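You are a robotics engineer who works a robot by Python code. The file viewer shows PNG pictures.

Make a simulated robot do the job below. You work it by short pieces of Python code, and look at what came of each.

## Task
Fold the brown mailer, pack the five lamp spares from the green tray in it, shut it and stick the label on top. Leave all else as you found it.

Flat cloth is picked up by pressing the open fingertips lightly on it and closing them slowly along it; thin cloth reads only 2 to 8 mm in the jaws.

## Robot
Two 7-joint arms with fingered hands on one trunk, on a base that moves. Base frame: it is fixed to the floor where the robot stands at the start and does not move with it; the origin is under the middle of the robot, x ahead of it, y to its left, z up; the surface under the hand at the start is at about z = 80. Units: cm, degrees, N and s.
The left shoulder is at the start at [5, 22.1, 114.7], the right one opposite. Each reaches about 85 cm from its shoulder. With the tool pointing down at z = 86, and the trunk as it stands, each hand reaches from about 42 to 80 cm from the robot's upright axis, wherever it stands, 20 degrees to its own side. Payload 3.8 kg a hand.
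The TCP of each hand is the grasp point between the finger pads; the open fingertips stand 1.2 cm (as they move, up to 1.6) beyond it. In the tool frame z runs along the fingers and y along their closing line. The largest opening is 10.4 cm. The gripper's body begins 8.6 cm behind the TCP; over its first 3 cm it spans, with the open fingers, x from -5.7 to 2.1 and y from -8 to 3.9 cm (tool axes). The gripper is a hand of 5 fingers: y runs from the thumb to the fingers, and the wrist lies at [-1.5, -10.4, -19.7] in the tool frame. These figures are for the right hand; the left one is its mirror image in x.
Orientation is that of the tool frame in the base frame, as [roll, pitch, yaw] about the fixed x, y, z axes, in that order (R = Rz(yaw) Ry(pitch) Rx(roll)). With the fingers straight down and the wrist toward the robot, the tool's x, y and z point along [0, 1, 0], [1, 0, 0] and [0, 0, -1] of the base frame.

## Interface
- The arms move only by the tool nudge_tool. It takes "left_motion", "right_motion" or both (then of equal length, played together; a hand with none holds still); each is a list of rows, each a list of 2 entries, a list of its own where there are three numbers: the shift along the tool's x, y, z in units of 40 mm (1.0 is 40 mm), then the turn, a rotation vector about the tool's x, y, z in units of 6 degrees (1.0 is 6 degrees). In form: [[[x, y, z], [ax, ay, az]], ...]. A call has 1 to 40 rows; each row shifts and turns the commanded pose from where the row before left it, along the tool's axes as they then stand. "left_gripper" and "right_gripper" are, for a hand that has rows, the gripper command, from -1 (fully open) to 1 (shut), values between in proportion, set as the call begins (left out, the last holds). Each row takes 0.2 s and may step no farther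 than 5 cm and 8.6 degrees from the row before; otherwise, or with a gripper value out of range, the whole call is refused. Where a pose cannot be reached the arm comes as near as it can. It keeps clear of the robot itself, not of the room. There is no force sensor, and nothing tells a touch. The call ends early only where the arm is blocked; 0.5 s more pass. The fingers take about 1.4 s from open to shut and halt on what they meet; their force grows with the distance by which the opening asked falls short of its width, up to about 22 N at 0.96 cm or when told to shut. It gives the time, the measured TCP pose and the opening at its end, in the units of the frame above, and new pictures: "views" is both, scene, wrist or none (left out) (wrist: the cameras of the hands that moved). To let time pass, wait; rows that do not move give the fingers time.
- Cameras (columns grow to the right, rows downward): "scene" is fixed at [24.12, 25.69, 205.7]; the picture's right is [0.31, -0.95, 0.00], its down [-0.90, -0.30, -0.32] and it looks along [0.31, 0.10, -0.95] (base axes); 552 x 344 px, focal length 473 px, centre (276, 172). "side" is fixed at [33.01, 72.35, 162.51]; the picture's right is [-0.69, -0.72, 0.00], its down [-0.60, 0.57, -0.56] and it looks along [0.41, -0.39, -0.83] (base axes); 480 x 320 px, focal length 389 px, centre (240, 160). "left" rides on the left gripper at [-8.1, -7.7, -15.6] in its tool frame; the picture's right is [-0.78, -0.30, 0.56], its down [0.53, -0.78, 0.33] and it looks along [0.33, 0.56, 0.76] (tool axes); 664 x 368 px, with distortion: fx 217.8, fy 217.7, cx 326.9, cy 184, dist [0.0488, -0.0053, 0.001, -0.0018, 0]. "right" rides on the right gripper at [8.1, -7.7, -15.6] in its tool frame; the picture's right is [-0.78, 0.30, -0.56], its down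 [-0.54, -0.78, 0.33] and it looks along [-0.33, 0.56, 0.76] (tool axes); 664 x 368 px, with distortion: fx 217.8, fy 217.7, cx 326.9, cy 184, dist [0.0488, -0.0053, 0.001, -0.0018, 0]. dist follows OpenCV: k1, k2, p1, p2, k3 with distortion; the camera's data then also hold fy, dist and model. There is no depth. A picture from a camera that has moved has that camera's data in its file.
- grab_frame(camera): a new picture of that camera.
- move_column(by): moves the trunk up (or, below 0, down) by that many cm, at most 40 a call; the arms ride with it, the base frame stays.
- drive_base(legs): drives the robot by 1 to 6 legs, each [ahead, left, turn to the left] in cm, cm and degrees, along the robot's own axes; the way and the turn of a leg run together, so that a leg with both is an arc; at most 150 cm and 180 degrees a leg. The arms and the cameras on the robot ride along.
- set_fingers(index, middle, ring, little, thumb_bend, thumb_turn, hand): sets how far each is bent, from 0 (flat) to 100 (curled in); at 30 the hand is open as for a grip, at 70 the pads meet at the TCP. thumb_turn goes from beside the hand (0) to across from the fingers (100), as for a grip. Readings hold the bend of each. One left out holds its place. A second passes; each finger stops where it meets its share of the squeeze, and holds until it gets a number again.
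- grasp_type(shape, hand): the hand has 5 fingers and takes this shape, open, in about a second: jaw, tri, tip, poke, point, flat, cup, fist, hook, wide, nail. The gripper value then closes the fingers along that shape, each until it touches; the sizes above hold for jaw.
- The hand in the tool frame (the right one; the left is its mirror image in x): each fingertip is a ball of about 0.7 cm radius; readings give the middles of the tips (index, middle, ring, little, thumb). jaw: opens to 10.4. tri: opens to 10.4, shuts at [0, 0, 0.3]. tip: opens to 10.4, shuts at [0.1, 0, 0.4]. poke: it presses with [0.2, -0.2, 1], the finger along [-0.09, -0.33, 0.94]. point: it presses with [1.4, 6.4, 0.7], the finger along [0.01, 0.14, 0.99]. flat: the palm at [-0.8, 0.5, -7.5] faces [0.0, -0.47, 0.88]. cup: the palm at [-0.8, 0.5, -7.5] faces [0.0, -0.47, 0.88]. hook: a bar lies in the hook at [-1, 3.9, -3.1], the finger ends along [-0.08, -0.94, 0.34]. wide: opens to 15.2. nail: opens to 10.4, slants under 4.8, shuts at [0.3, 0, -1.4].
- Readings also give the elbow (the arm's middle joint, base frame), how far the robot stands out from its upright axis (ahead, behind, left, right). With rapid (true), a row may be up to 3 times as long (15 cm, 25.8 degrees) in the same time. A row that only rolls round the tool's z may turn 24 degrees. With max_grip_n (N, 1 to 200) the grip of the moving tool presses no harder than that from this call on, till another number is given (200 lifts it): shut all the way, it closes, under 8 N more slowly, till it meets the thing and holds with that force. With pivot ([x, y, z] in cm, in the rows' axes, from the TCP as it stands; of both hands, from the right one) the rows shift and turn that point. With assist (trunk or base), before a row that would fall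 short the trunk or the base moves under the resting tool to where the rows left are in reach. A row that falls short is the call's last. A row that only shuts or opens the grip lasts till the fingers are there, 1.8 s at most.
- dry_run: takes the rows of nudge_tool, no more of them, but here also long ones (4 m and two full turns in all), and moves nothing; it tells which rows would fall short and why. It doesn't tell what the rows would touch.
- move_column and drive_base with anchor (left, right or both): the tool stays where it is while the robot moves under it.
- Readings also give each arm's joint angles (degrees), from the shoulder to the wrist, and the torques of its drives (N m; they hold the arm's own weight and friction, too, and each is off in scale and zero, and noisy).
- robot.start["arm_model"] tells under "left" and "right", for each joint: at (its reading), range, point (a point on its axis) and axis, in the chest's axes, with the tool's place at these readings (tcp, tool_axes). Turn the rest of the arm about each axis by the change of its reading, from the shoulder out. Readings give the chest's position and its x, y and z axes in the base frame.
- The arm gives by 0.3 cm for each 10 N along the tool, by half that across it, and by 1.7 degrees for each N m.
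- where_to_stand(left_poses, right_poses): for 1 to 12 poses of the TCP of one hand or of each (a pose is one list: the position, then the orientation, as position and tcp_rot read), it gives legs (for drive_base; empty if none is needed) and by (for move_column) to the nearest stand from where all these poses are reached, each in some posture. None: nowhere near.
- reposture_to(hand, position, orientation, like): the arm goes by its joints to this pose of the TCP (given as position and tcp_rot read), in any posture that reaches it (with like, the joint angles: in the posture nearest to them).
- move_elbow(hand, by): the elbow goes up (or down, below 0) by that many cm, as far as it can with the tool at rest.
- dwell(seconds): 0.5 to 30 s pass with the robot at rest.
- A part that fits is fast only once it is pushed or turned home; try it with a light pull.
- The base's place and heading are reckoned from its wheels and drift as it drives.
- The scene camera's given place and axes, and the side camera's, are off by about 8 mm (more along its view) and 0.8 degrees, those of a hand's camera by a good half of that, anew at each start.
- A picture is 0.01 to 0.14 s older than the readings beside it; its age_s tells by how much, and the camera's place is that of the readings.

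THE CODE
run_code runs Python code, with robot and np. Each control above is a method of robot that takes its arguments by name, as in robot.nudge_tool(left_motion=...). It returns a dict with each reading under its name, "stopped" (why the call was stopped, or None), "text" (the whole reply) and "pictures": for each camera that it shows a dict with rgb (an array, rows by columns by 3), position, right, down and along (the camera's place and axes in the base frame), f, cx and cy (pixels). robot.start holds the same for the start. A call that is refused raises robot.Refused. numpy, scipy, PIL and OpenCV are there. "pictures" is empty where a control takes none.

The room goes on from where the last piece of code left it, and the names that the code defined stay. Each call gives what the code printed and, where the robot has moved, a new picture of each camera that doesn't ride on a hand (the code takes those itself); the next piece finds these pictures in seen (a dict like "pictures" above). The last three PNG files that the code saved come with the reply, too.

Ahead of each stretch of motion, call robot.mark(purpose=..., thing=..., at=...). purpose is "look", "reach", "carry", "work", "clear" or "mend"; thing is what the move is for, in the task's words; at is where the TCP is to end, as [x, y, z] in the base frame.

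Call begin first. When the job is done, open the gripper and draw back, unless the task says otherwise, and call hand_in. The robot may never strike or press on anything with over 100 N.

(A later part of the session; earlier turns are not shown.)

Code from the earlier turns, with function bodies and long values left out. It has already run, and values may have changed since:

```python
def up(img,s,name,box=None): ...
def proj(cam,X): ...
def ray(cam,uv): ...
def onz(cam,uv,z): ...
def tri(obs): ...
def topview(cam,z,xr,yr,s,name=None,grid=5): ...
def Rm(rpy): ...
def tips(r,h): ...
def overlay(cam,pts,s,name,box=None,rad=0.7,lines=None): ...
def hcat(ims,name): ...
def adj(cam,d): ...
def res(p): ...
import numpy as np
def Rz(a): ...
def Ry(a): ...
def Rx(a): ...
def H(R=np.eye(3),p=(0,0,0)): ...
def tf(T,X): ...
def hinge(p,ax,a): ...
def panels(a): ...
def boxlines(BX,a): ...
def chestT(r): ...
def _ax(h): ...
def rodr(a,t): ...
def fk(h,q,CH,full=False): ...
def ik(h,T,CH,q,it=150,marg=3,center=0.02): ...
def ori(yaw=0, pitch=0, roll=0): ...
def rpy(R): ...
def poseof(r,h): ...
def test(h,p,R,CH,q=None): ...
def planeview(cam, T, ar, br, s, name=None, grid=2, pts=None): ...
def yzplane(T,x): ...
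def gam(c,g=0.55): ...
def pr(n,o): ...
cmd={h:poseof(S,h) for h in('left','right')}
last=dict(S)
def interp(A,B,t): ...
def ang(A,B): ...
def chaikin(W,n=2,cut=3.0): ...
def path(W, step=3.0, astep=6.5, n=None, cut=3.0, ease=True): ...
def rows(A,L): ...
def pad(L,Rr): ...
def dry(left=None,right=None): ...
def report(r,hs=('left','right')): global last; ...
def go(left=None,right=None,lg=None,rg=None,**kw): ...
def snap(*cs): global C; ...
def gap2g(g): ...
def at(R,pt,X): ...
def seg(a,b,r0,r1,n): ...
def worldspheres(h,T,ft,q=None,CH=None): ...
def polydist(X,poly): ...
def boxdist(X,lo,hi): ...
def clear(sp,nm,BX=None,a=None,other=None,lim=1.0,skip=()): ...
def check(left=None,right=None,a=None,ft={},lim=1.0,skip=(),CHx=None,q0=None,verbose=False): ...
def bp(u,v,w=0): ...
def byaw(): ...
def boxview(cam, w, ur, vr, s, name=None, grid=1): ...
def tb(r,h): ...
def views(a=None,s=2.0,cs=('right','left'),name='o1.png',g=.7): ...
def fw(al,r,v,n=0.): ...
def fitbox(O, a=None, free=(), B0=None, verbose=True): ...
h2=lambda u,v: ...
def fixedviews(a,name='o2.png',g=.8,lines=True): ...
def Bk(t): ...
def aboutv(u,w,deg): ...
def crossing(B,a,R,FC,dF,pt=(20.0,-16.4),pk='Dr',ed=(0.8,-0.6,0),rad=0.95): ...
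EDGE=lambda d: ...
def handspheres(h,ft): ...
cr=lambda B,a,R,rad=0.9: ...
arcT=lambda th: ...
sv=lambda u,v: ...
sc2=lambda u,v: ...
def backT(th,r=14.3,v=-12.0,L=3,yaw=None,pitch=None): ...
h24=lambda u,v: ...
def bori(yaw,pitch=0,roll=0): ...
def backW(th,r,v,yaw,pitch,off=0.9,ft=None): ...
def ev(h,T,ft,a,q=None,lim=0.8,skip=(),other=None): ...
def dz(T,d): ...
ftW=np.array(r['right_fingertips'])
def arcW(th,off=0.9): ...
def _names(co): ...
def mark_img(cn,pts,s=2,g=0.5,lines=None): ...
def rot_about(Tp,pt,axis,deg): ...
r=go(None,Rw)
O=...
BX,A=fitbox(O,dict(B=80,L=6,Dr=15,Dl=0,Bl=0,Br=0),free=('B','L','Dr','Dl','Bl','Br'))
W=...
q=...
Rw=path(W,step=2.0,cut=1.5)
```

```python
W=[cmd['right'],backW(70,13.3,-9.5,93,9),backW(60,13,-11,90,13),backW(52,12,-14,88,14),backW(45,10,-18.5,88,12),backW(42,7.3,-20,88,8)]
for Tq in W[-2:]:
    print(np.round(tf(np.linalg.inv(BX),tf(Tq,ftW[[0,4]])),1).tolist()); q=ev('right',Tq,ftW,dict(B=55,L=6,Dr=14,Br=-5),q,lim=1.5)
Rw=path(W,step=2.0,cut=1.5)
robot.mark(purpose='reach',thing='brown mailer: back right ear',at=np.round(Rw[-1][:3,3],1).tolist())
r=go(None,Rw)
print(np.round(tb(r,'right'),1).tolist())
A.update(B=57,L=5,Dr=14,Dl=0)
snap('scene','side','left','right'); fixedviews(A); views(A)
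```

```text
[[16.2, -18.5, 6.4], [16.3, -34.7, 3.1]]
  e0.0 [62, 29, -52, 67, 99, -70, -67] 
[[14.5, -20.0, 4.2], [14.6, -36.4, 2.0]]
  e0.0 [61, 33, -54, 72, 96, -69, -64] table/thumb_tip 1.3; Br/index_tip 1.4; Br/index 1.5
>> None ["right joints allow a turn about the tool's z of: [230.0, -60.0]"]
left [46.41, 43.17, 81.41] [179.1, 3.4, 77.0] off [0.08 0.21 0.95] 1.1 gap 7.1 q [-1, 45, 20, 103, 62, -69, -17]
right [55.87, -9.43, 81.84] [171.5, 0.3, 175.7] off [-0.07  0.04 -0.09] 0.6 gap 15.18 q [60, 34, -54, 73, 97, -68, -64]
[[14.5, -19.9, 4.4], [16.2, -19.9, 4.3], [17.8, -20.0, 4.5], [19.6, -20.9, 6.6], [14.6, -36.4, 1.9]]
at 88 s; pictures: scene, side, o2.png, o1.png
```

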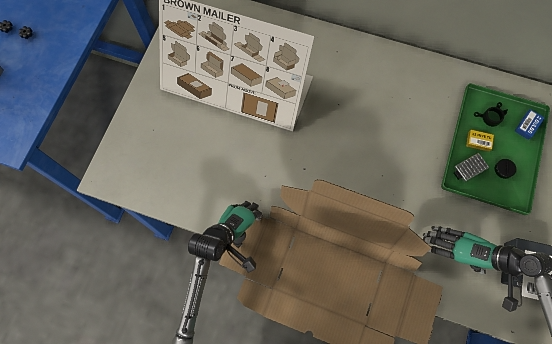

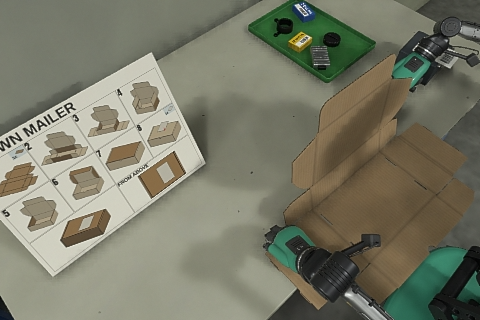

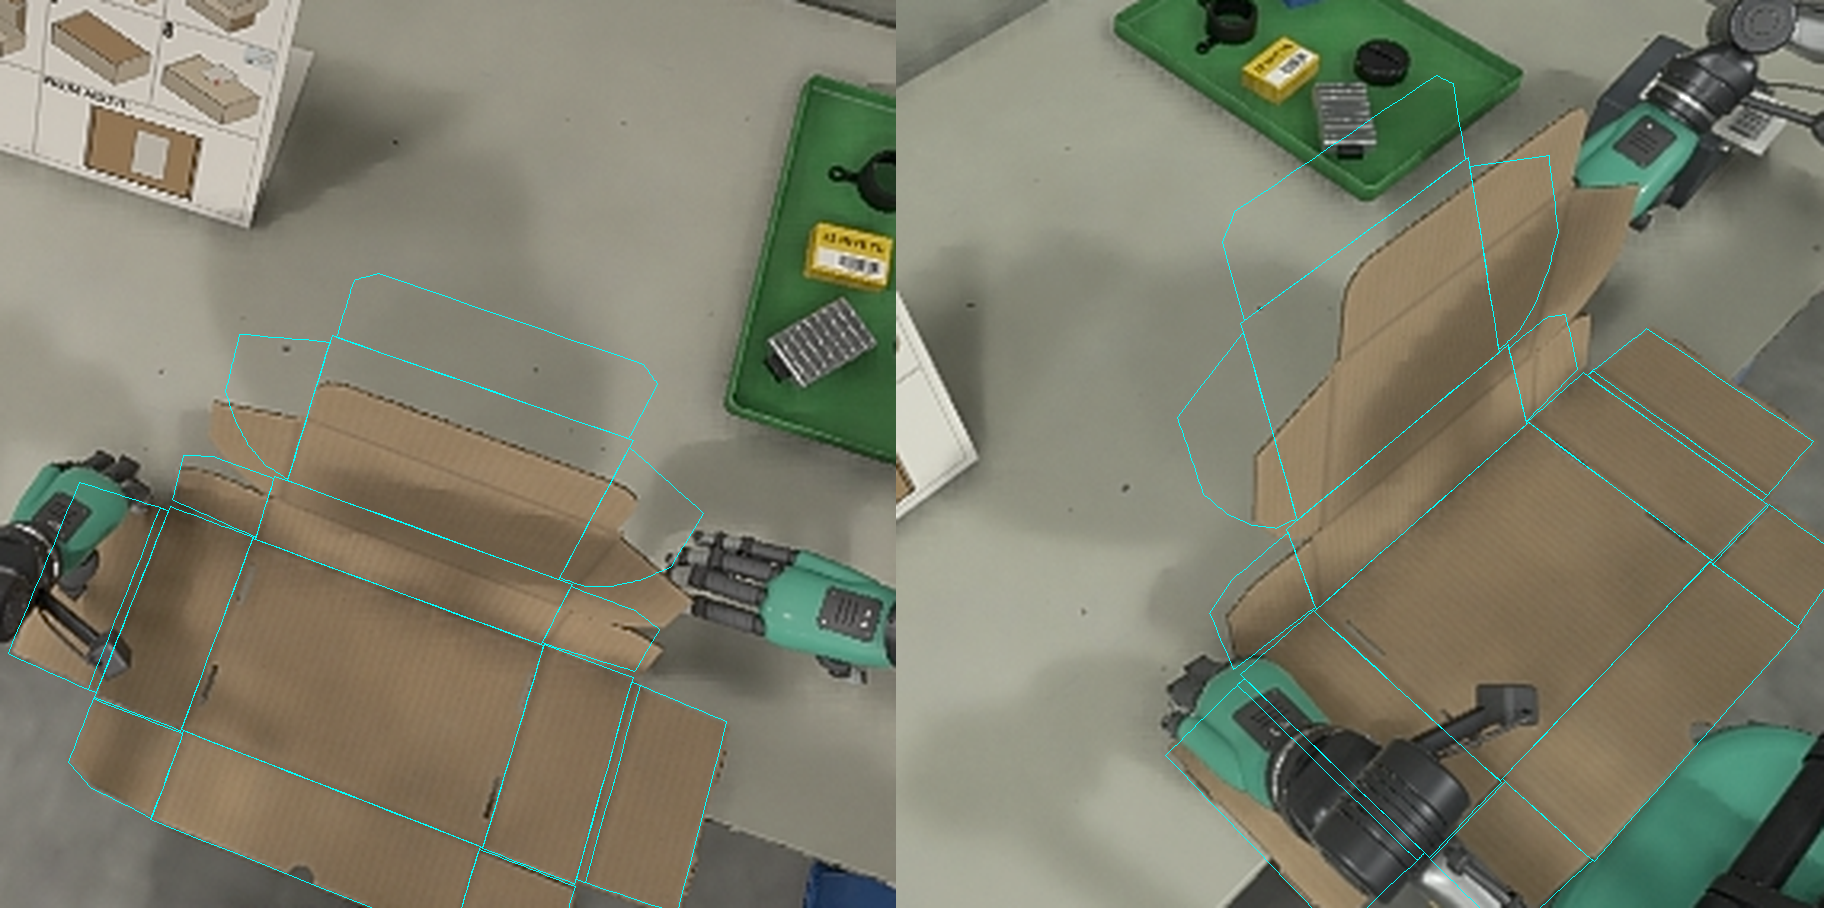

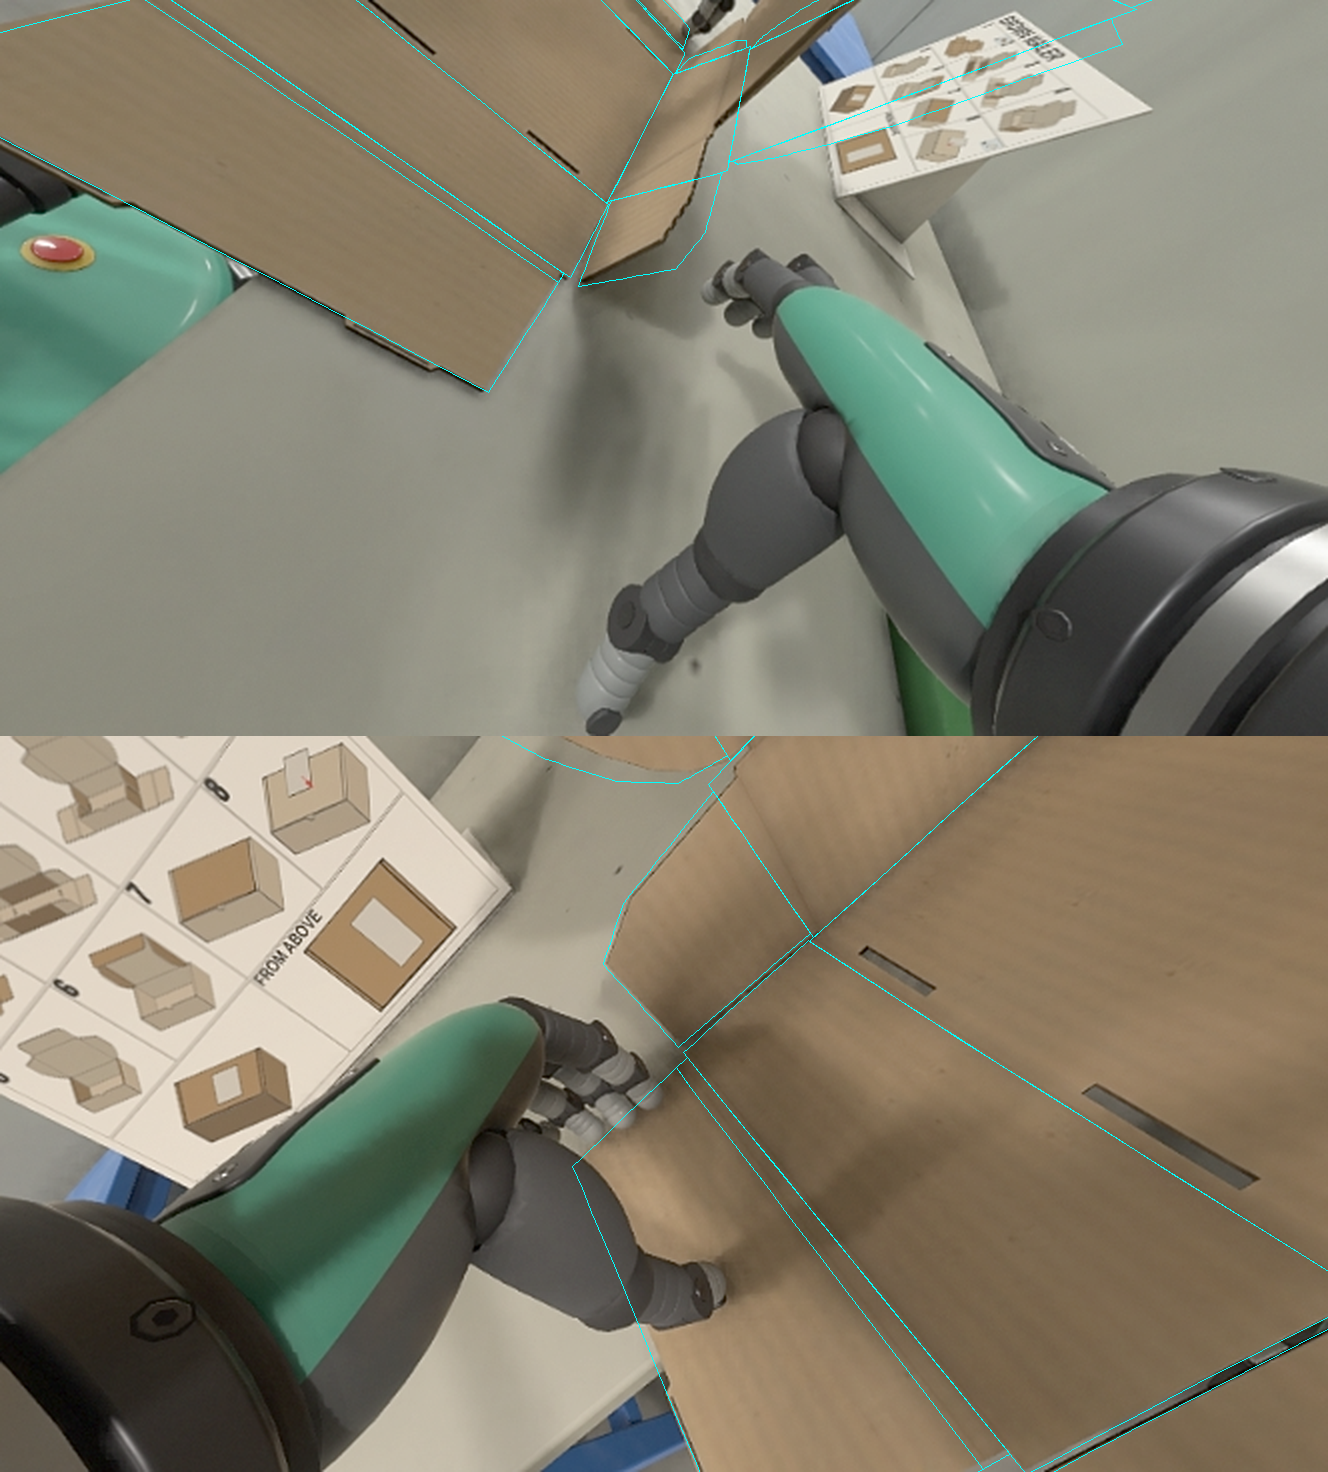

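```python
O=[('right',h2(488,391),'Ir',7.8,-28.38),('right',h2(582,280),'Br',8.7,-20.4),('right',h2(664,240),'Br',14.05,-20.4),
('right',h2(434,52),'base',-2.7,-12.2),('right',h2(528,132),'base',2.7,-12.2),('right',h2(579,171),'base',6.2,-12.2),
('left',h2(863,950-736),'base',6.2,12.2),('left',h2(933,991-736),'base',2.7,12.2),('left',h2(1090,1089-736),'base',-2.7,12.2),('left',h2(1253,1184-736),'base',-6.2,12.2),
('left',h2(606,965-736),'Bl',14.05,20.4),('left',h2(735,779-736),'Bl',15.7,12.55),('scene',sc2(729,717),'Ir',7.8,-28.38),
('side',sv(1638,186),'Dr',29.6,-18.15),('scene',sc2(692,598),'Dr',29.6,-18.15),('scene',sc2(214,401),'Dl',29.6,18.15),('side',sv(1256,459),'Dl',29.6,18.15),('scene',sc2(302,418),'Dl',31.85,11.45)]
BX,A=fitbox(O,dict(B=75,L=6,Dr=15,Dl=0,Bl=-5,Br=-5),free=('B','L','Dr','Dl','Bl','Br'))
A={k:float(round(v,1)) for k,v in A.items()}; print(A,byaw(),BX[:3,3])
def earpt(wall,side,W_,eps,d,r,off):
    """point at distance d from the ear hinge, r up the wall, off outside the ear's outer face; box frame"""
    s=1 if wall=='B' else -1; sv_=1 if side=='l' else -1
    t=np.radians(W_); e=np.radians(eps)
    up_=np.array([s*np.cos(t),0,np.sin(t)]); n=np.array([-s*np.sin(t),0,np.cos(t)]); o=np.array([0,sv_,0.])
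    dirn=o*np.cos(e)+n*np.sin(e); outn=o*np.sin(e)-n*np.cos(e)
    return np.array([s*8.45,sv_*12.55,0])+r*up_+d*dirn+off*outn
EK=np.array([(-12,6.6,88,8,78),(0,6.6,90,8,80),(30,6.4,90,8,84),(60,6.2,86,8,82),(90,6.0,75,6,76),(115,6.0,58,4,72),(140,6.0,42,2,68),(170,6,20,2,66)],float)
def earR(eps,r=4.0):
    d,yaw,pitch,Bw=[np.interp(eps,EK[:,0],EK[:,i]) for i in (1,2,3,4)]
    return at(bori(yaw,pitch),ftW[0],bp(*earpt('B','r',Bw,eps,d,r,0.8))),Bw
q=np.array(last['right_joint angles'])
for e_ in (-12,0,20,40,60,80,100,120,140,155):
    Tq,Bw=earR(e_); print(e_,np.round(tf(np.linalg.inv(BX),tf(Tq,ftW[[0,2,4]])),1).tolist()); q=ev('right',Tq,ftW,dict(A,B=Bw,Br=e_),q,lim=1.2)
```

```text
fit [42.19 18.91 -2.2  73.57  7.72 16.12 -0.78 -6.35 -4.11] ('B', 'L', 'Dr', 'Dl', 'Bl', 'Br') res cm [ 0.02  0.17 -0.18  0.25 -0.06 -0.02 -0.02  0.24 -0.05  0.04 -0.01  0.24
 -0.12  0.08 -0.1   0.11  0.   -0.03  0.08  0.01 -0.03  0.01 -0.   -0.03
 -0.01  0.39 -0.02 -0.04 -0.26 -0.12 -0.16 -0.06  0.02 -0.04 -0.05  0.07]
{'B': 73.6, 'L': 7.7, 'Dr': 16.1, 'Dl': -0.8, 'Bl': -6.4, 'Br': -4.1} -2.2010040754466447 [42.19244414 18.9104544  80.2       ]
-12 [[11.4, -18.8, 3.5], [14.8, -18.8, 3.8], [11.5, -35.3, 1.3]]
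  e0.0 [57, 37, -55, 81, 95, -66, -60] Br/index -0.8; Br/index_tip 0.0; table/thumb_tip 0.6; Br/middle 1.1
0 [[9.9, -19.2, 3.8], [13.3, -19.0, 4.1], [10.7, -35.6, 1.6]]
  e0.0 [57, 38, -55, 84, 96, -67, -60] Br/index -0.5; Br/index_tip 0.0; table/thumb_tip 0.9
20 [[7.5, -18.9, 4.2], [10.9, -18.8, 4.5], [8.2, -35.3, 2.0]]
  e0.0 [54, 41, -55, 91, 95, -65, -57] Br/index -0.0; Br/index_tip 0.0
40 [[5.5, -17.9, 4.4], [8.9, -17.8, 4.7], [5.8, -34.3, 2.2]]
  e0.0 [53, 44, -55, 97, 93, -62, -51] Br/index_tip 0.0; Br/index 0.2
60 [[4.1, -16.3, 4.7], [7.5, -16.4, 5.0], [3.7, -32.8, 2.5]]
  e0.0 [51, 45, -56, 103, 88, -59, -44] Br/index_tip 0.0; Br/index 0.3; Br/middle_tip 1.0; Br/middle 1.2
80 [[3.6, -14.4, 5.1], [6.9, -14.9, 5.4], [1.0, -30.7, 3.3]]
  e0.0 [52, 46, -59, 110, 78, -56, -27] Br/index_tip 0.0; Br/index 0.4; Br/middle_tip 0.6; Br/middle 0.9; Br/ring_tip 1.1
100 [[3.7, -12.3, 5.5], [6.9, -13.4, 5.8], [-1.8, -27.9, 4.1]]
  e0.0 [51, 44, -61, 117, 62, -56, -5] Br/index_tip 0.0; Br/middle_tip 0.3; Br/index 0.4; Br/ring_tip 0.6; Br/middle 0.7; Br/ring 1.0; Dr/little_tip 1.2
120 [[4.4, -10.2, 5.6], [7.3, -12.1, 5.9], [-4.5, -24.2, 4.7]]
  e0.0 [50, 38, -63, 121, 43, -64, 19] Br/index_tip 0.0; Br/middle_tip 0.1; Br/ring_tip 0.3; Br/index 0.5; Br/middle 0.6; Br/ring 0.7
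140 [[5.8, -8.5, 5.4], [8.2, -10.9, 5.7], [-6.0, -20.1, 4.9]]
  e0.0 [50, 29, -65, 119, 30, -74, 35] Br/middle_tip -0.1; Br/ring_tip -0.1; Br/index_tip 0.0; Br/middle 0.5; Br/ring 0.5; Br/index 0.6
155 [[7.0, -7.5, 5.0], [8.9, -10.3, 5.3], [-6.8, -16.6, 4.5]]
  e0.0 [50, 22, -67, 116, 20, -82, 47] Br/ring_tip -0.3; Br/middle_tip -0.2; Br/index_tip 0.0; Br/ring 0.3; Br/middle 0.4; Br/index 0.7; B/ring_tip 0.8; Br/little_tip 1.0; Dr/little_tip 1.2
at 88 s; pictures: none, as the robot has not moved
```

```python
EK=np.array([(-12,6.6,88,8,78,4),(0,6.6,90,8,80,4),(30,6.4,90,8,82,3.7),(60,6.2,86,6,80,3.2),(90,6.0,75,4,75,2.6),(115,6.0,58,2,71,2.4),(140,6.0,42,0,68,2.3),(170,6,22,0,66,2.3)],float)
def earR(eps,off=0.8):
    d,yaw,pitch,Bw,r_=[np.interp(eps,EK[:,0],EK[:,i]) for i in (1,2,3,4,5)]
    return at(bori(yaw,pitch),ftW[0],bp(*earpt('B','r',Bw,eps,d,r_,off))),Bw
es=(-12,5,20,35,50,65,80,95,110,125,138,150)
Rw=path([cmd['right']]+[earR(e_)[0] for e_ in es],step=2.0,astep=6.5,cut=1.0)
print(len(Rw)); check(None,Rw,dict(A,Br=90),lim=0.8,skip=('Br','Il','Sl'))
robot.mark(purpose='work',thing='brown mailer: back right ear',at=np.round(Rw[-1][:3,3],1).tolist())
r=go(None,Rw)
print(np.round(tb(r,'right'),1).tolist())
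a=dict(A,B=66,Br=145)
snap('scene','side','left','right'); fixedviews(a); views(a)
```

```text
16
rows 16 ik err {'left': np.float64(0.0), 'right': np.float64(0.0)} end q {'left': [-2, 47, 18, 102, 63, -67, -16], 'right': [49, 24, -67, 117, 24, -79, 43]}
  l table/middle_tip -0.70@0; l table/thumb_tip -0.70@0; l table/index_tip -0.70@0; l table/ring_tip -0.58@0; l table/middle 0.04@0; l table/thumb 0.15@15; l table/index 0.19@0; l table/ring 0.26@0; l table/little_tip 0.58@0; r B/ring_tip 0.69@15; r B/little_tip 0.74@15
>> None ["right joints allow a turn about the tool's z of: [60.0, -210.0]"]
left [46.25, 43.18, 81.36] [179.1, 3.3, 76.8] off [-0.08  0.22  0.9 ] 1.2 gap 7.14 q [-1, 45, 20, 103, 62, -69, -17]
right [41.15, 5.88, 82.4] [179.7, 0.1, 123.1] off [-0.18 -0.01  0.01] 0.3 gap 15.18 q [49, 24, -67, 117, 24, -79, 43]
[[5.8, -7.7, 3.7], [6.8, -9.1, 3.6], [7.9, -10.4, 3.9], [8.4, -12.3, 6.1], [-7.4, -17.9, 3.6]]
at 92 s; pictures: scene, side, o2.png, o1.png
```

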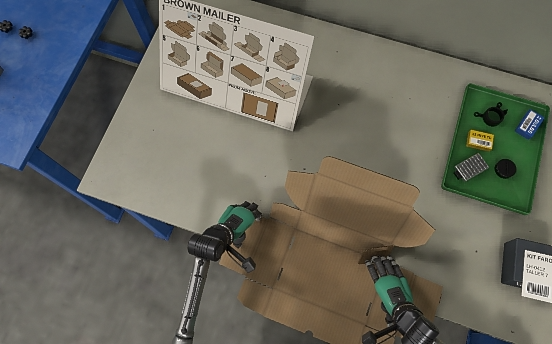

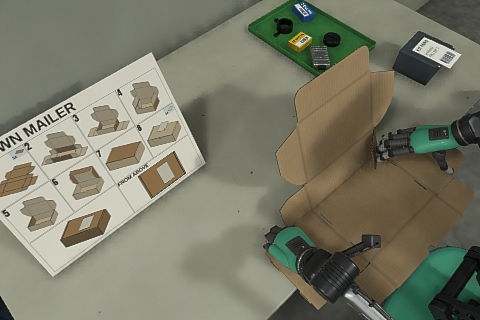

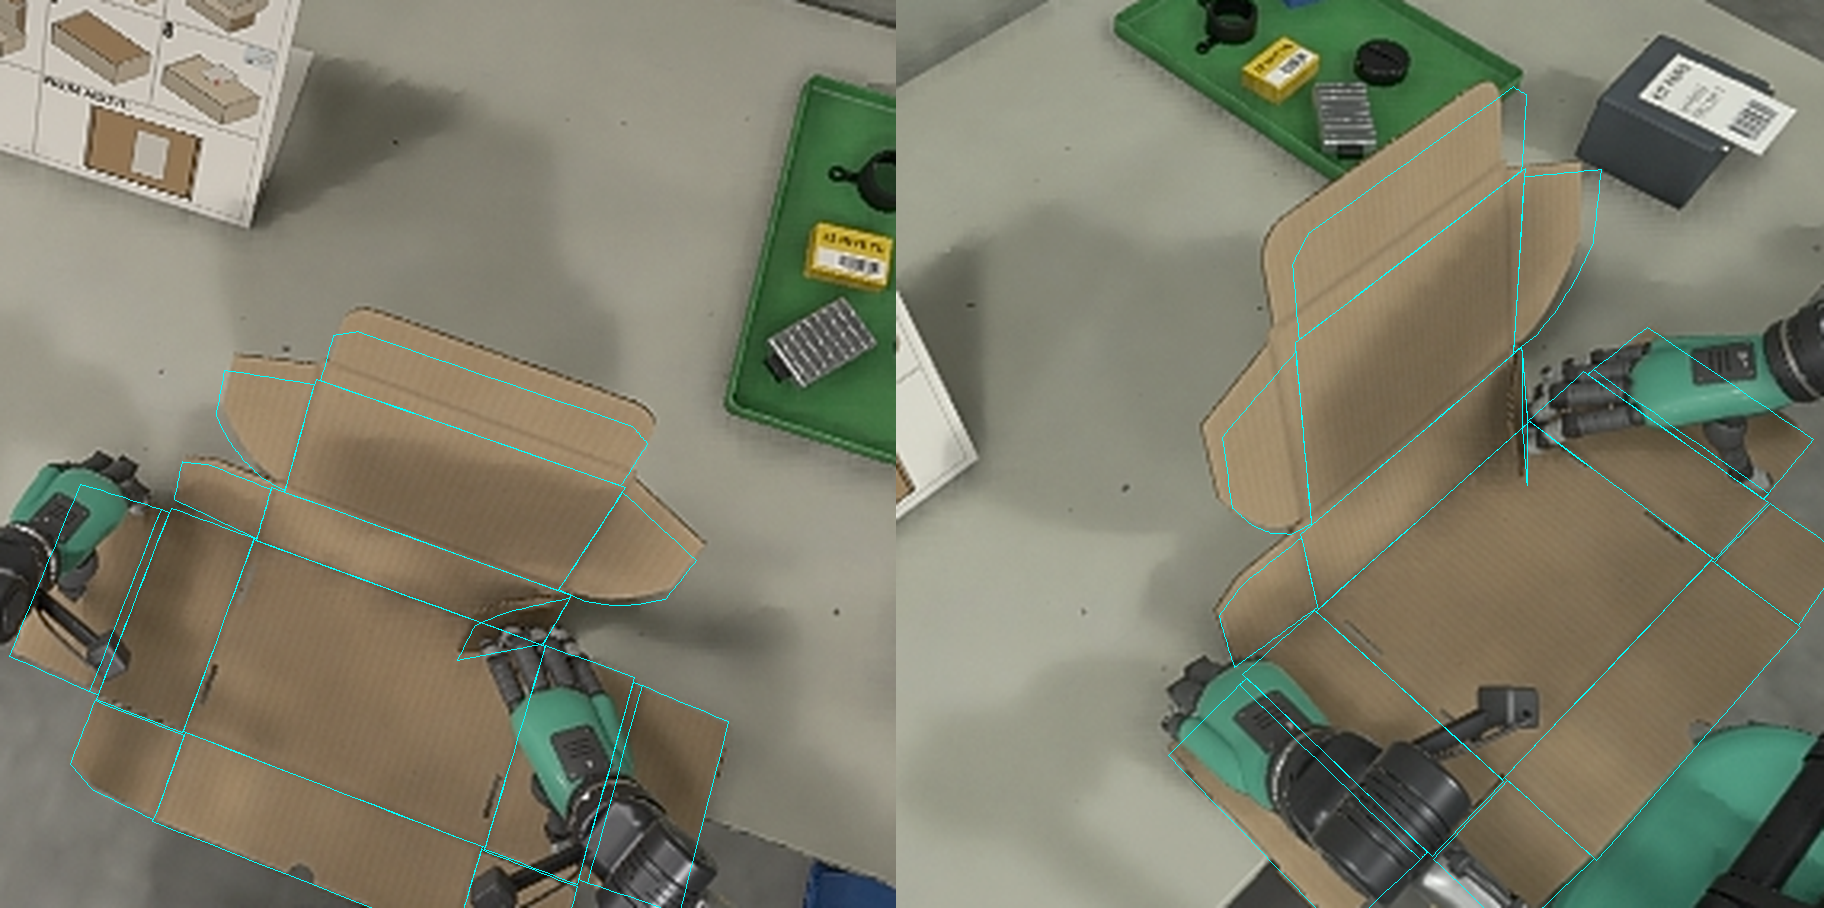

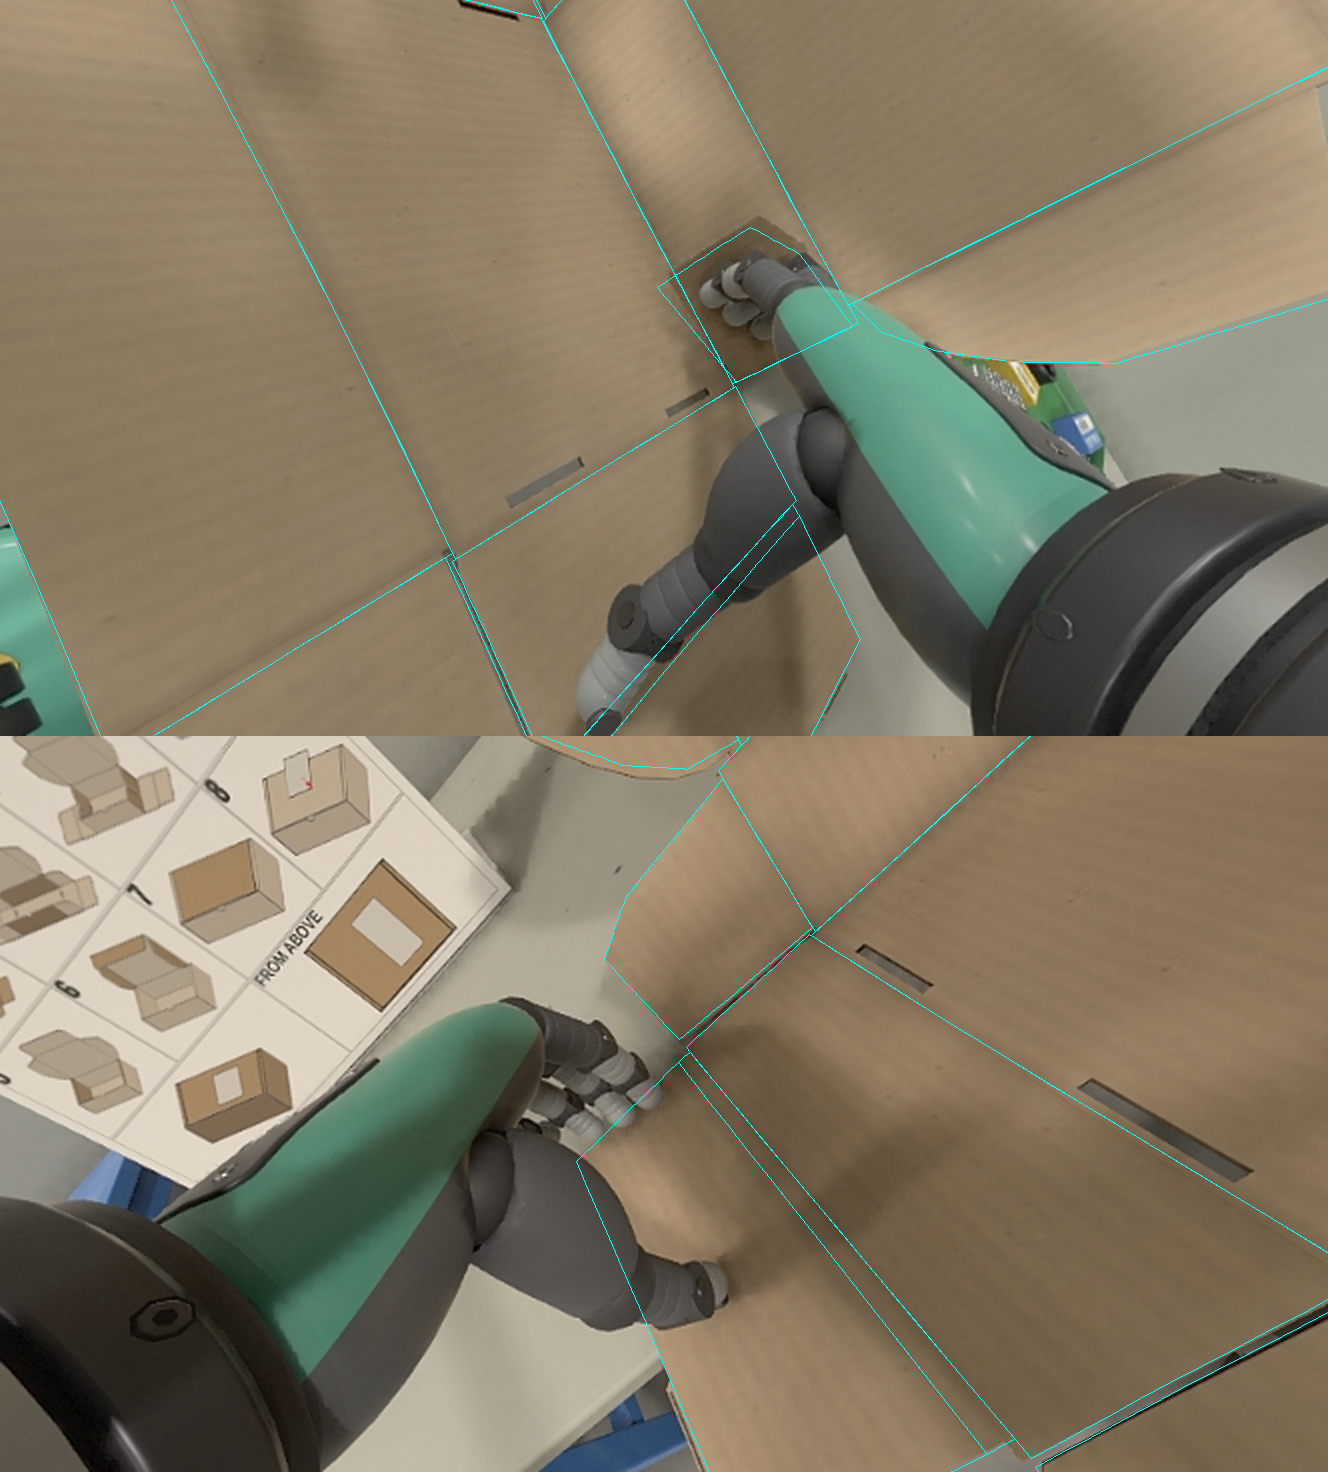

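```python
O=[('right',h2(508,503),'base',-6.2,-12.2),('right',h2(583,462),'base',-2.7,-12.2),('right',h2(667,414),'base',2.7,-12.2),('right',h2(708,393),'base',6.2,-12.2),('right',h2(446,552),'base',-8.6,-12.65),
('right',h2(666,276),'Br',8.7,-20.4),('right',h2(758,215),'Br',14.05,-20.4),('side',sv(1524,476),'Br',8.7,-20.4),('scene',sc2(462,652),'Br',8.7,-20.4),
('left',h2(860,948-736),'base',6.2,12.2),('left',h2(930,989-736),'base',2.7,12.2),('left',h2(1085,1085-736),'base',-2.7,12.2),('left',h2(1247,1177-736),'base',-6.2,12.2),
('left',h2(605,961-736),'Bl',14.05,20.4),('left',h2(718,777-736),'Bl',15.7,12.55),
('side',sv(1581,162),'Dr',29.6,-18.15),('scene',sc2(704,544),'Dr',29.6,-18.15),('scene',sc2(234,354),'Dl',29.6,18.15),('side',sv(1202,426),'Dl',29.6,18.15)]
BX,a=fitbox(O,dict(A,B=63,Br=150),free=('B','L','Br','Bl'))
```

```text
fit [ 42.18  18.9   -2.4   58.35  11.95 146.88   4.96] ('B', 'L', 'Br', 'Bl') res cm [-0.01  0.22 -0.04  0.15 -0.05  0.14 -0.03 -0.02  0.06  0.25  0.05  0.18
  0.21  0.3  -0.13  0.29 -0.31  0.1  -0.09 -0.07 -0.13 -0.06 -0.06 -0.19
 -0.07 -0.15  0.02 -0.03 -0.04  0.25 -0.04  0.15 -0.28 -0.14 -0.06 -0.01
  0.03  0.04]
at 92 s; pictures: none, as the robot has not moved
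```

```python
BX=H(Rz(-2.3),(42.19,18.91,80.2))
ftH=np.array([[0.6,3.0,-1.1],[-1.1,3.0,-1.1],[-2.8,3.1,-1.3],[-4.3,3.2,-2.2],[4.9,4.0,-4.5]])
def fwpt(al,r,v,off):
    t=np.radians(al); return np.array([-8.45-r*np.cos(t)-off*np.sin(t),v,r*np.sin(t)-off*np.cos(t)])
for yaw in (130,150,165,180):
  for pitch in (-20,-8):
    print('yaw',yaw,'pitch',pitch)
    q=np.array([65,25,-60,100,85,-70,-80.])
    for al in (0,70,143):
        Tq=at(bori(yaw,pitch),ftH[1],bp(*fwpt(al,5.8,3,1.0)))
        q=ev('right',Tq,ftH,dict(A,F=al,Br=80),q,lim=0.5)
print([ (j['range']) for j in robot.start['arm_model']['right']['joints']] if 'joints' in robot.start['arm_model']['right'] else robot.start['arm_model']['right'].keys())
```

```text
yaw 130 pitch -20
  e0.0 [66, -9, -85, 83, 68, -82, -39] F/ring -0.9; F/middle -0.8; F/little_tip -0.7; F/little -0.6; F/index -0.2; F/ring_tip 0.1; F/middle_tip 0.2; F/index_tip 0.2
  e0.0 [72, -9, -79, 82, 73, -88, -40] F/ring -0.7; F/ring_tip -0.6; F/little -0.6; F/middle_tip 0.2
  e0.0 [75, -12, -77, 67, 76, -86, -53] F/ring_tip -0.4; F/little_tip 0.0; F/ring 0.1; F/middle_tip 0.2; F/little 0.3
yaw 130 pitch -8
  e0.0 [62, -3, -81, 85, 73, -76, -46] F/middle -0.8; F/ring -0.8; F/little_tip -0.7; F/index -0.4; F/little -0.4; F/ring_tip 0.0; F/middle_tip 0.2; F/index_tip 0.2
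  e0.0 [68, -4, -76, 85, 79, -81, -46] F/ring -0.8; F/ring_tip -0.6; F/little 0.0; F/middle_tip 0.2; F/middle 0.4
  e0.0 [71, -7, -73, 68, 82, -82, -59] F/ring_tip -0.4; F/little_tip 0.2; F/ring 0.2; F/middle_tip 0.2; F/little 0.5
yaw 150 pitch -20
  e0.0 [68, -12, -86, 77, 74, -85, -61] F/ring -0.9; F/little_tip -0.7; F/middle -0.7; F/little -0.6; F/index -0.4; F/ring_tip 0.1; F/middle_tip 0.2; F/index_tip 0.2
  e0.0 [75, -13, -80, 75, 79, -90, -62] F/little -0.8; F/ring_tip -0.5; F/little_tip -0.4; F/ring -0.0; F/middle_tip 0.2
  e0.0 [78, -16, -79, 58, 81, -89, -75] F/ring_tip -0.1; F/middle_tip 0.2; F/little_tip 0.3
yaw 150 pitch -8
  e0.0 [65, -9, -82, 74, 82, -82, -69] F/middle -0.8; F/ring -0.8; F/little_tip -0.7; F/index -0.5; F/little -0.4; F/ring_tip 0.0; F/middle_tip 0.2; F/index_tip 0.2
  e0.0 [72, -10, -77, 72, 87, -88, -69] F/little -0.8; F/ring_tip -0.5; F/little_tip -0.2; F/ring -0.2; F/middle_tip 0.2
  e0.0 [76, -15, -75, 52, 89, -89, -83] F/ring_tip -0.1; F/middle_tip 0.2; F/little_tip 0.3
yaw 165 pitch -20
  e0.0 [70, -16, -87, 71, 78, -87, -77] F/little_tip -0.7; F/middle -0.7; F/ring -0.6; F/index -0.6; F/little -0.6; F/ring_tip 0.1; F/middle_tip 0.2; F/index_tip 0.2
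  e0.0 [77, -16, -81, 70, 82, -93, -78] F/little_tip -0.4; F/ring_tip -0.1; F/little -0.0; F/middle_tip 0.2; F/ring 0.5
  e0.0 [86, -20, -90, 51, 96, -87, -92] F/ring_tip 0.2; F/middle_tip 0.2; F/index_tip 0.5
yaw 165 pitch -8
  e0.0 [68, -15, -83, 64, 86, -88, -86] F/middle -0.8; F/ring -0.8; F/index -0.8; F/little_tip -0.7; F/little -0.4; F/ring_tip 0.0; F/middle_tip 0.2; F/index_tip 0.2
  e0.0 [75, -16, -78, 62, 91, -93, -86] F/little_tip -0.6; F/little -0.3; F/ring_tip -0.1; F/middle_tip 0.2; F/ring 0.3
  e0.7 [85, -20, -90, 43, 107, -88, -101] F/ring_tip 0.2; F/middle_tip 0.2; F/index_tip 0.5
yaw 180 pitch -20
  e0.0 [72, -19, -88, 66, 80, -90, -93] F/little_tip -0.7; F/index -0.7; F/middle -0.7; F/ring -0.6; F/little -0.6; F/ring_tip 0.1; F/middle_tip 0.2; F/index_tip 0.2
  e0.0 [79, -20, -83, 64, 85, -96, -94] F/middle_tip 0.2; F/index_tip 0.2; F/ring_tip 0.3; F/little_tip 0.4
  e1.3 [89, -20, -94, 51, 100, -87, -106] F/middle_tip 0.2; F/index_tip 0.2; F/ring_tip 0.4
yaw 180 pitch -8
  e0.5 [74, -20, -90, 57, 95, -89, -102] F/middle -0.8; F/ring -0.8; F/index -0.8; F/little_tip -0.7; F/little -0.4; F/ring_tip 0.0; F/middle_tip 0.2; F/index_tip 0.2
  e0.6 [84, -20, -90, 55, 105, -92, -102] F/little_tip 0.2; F/index_tip 0.2; F/middle_tip 0.2; F/ring_tip 0.3; F/little 0.5
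  e2.6 [87, -20, -94, 43, 109, -90, -113] F/index_tip 0.2; F/middle_tip 0.2; F/ring_tip 0.4
dict_keys(['at', 'range', 'point', 'axis', 'slides', 'tcp', 'tool_axes'])
at 92 s; pictures: none, as the robot has not moved
```

```python
def hookT(al,r=5.7,v=-1,off=1.0,yaw=155,pitch=-15,ft=None):
    ft=ftH if ft is None else ft
    return at(bori(yaw,pitch),ft[1],bp(*fwpt(al,r,v,off)))
def shift(Tp,d): 
    Tp=Tp.copy(); Tp[:3,3]+=BX[:3,:3]@np.array(d,float); return Tp
c0=cmd['right']
Wa=[c0,shift(H(bori(45,0),c0[:3,3]),(-3,-4,2.5)),H(bori(75,-4),bp(-5.5,-14,11)),H(bori(125,-12),bp(-13,-8,9)),shift(hookT(0),(-5.0,0,3.5)),shift(hookT(0),(-4.5,0,-0.8))]
Pa=path(Wa,step=3.0,astep=8,cut=2.5); print(len(Pa))
check(None,Pa,dict(A,Br=85),ft={'right':ftH},lim=1.5,skip=('Il','Sl'))
Wb=[Wa[-1],hookT(0,off=1.8)]+[hookT(al) for al in (10,30,50,70,90,110,130,145)]
Pb=path(Wb,step=2.2,cut=1.0)
d=robot.dry_run(right_motion=rows(cmd['right'],Pa+Pb)); print(d['text'] if isinstance(d,dict) else d)
```

```text
19
rows 19 ik err {'left': np.float64(0.0), 'right': np.float64(0.0)} end q {'left': [-2, 47, 18, 102, 63, -67, -16], 'right': [69, -3, -90, 90, 80, -81, -61]}
  r Br/ring -0.85@0; l table/middle_tip -0.70@0; l table/index_tip -0.70@0; l table/thumb_tip -0.69@18; r Br/middle_tip -0.60@0; l table/ring_tip -0.58@0; r Br/middle -0.50@1; l table/middle 0.09@0; l table/index 0.19@0; l table/thumb 0.21@0; l table/ring 0.26@0; r Br/ring_tip 0.41@0; r Br/little 0.44@0; l table/little_tip 0.58@0; r Br/index_tip 0.85@0; r Br/index 1.10@0; r F/little_tip 1.20@17; l table/little 1.28@18
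every row is in reach
right fingertips at the last pose, as now bent (base frame): [[32.4, 18.9, 83.2], [33.1, 20.4, 83.1], [33.7, 22.0, 83.4], [34.6, 23.7, 85.6], [46.8, 12.2, 87.5]]
at 92 s; pictures: scene, side
```

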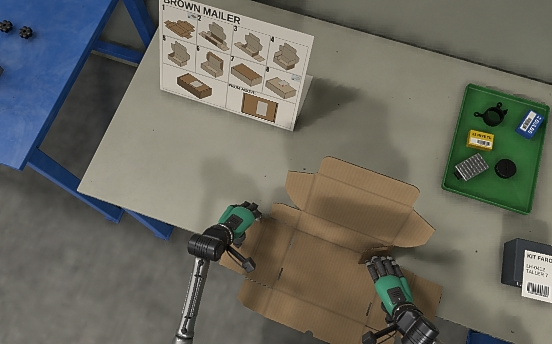

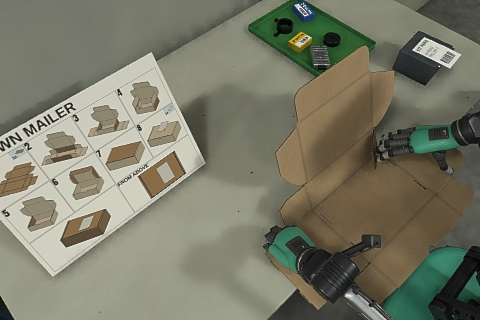

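```python
Pa=path(Wa[:-1],step=3.0,astep=8,cut=2.5)
robot.mark(purpose='reach',thing='brown mailer: front wall',at=np.round(Pa[-1][:3,3],1).tolist())
r=robot.grasp_type(shape='hook',hand='right')
r=go(None,Pa)
ftH=np.array(r['right_fingertips']); print(ftH.tolist(), r['right_bend']); print(np.round(tb(r,'right'),1).tolist())
A.update(Br=82)
snap('scene','side','left','right'); fixedviews(A); views(A)
```

```text
>> None ["right joints allow a turn about the tool's z of: [90.0, -50.0]"]
left [46.59, 43.11, 81.55] [179.0, 3.2, 77.0] off [0.26 0.15 1.09] 1.3 gap 6.93 q [-1, 45, 20, 103, 61, -69, -17]
right [25.18, 16.11, 82.39] [-164.9, -0.2, -117.4] off [-0.16 -0.13 -0.02] 0.2 gap 3.99 q [70, -4, -86, 94, 81, -85, -57]
[[0.8, 3.31, -1.7], [-0.95, 3.64, -0.96], [-2.8, 3.12, -1.51], [-4.61, 2.1, -2.99], [4.97, 4.91, -4.12]] [60.0, 53.0, 58.0, 67.0, 75.0, 13.0]
[[-20.5, -2.7, 3.0], [-19.9, -1.0, 2.2], [-18.8, 0.5, 2.8], [-17.5, 1.9, 4.5], [-24.2, -5.5, 4.9]]
at 97 s; pictures: scene, side, o2.png, o1.png
```

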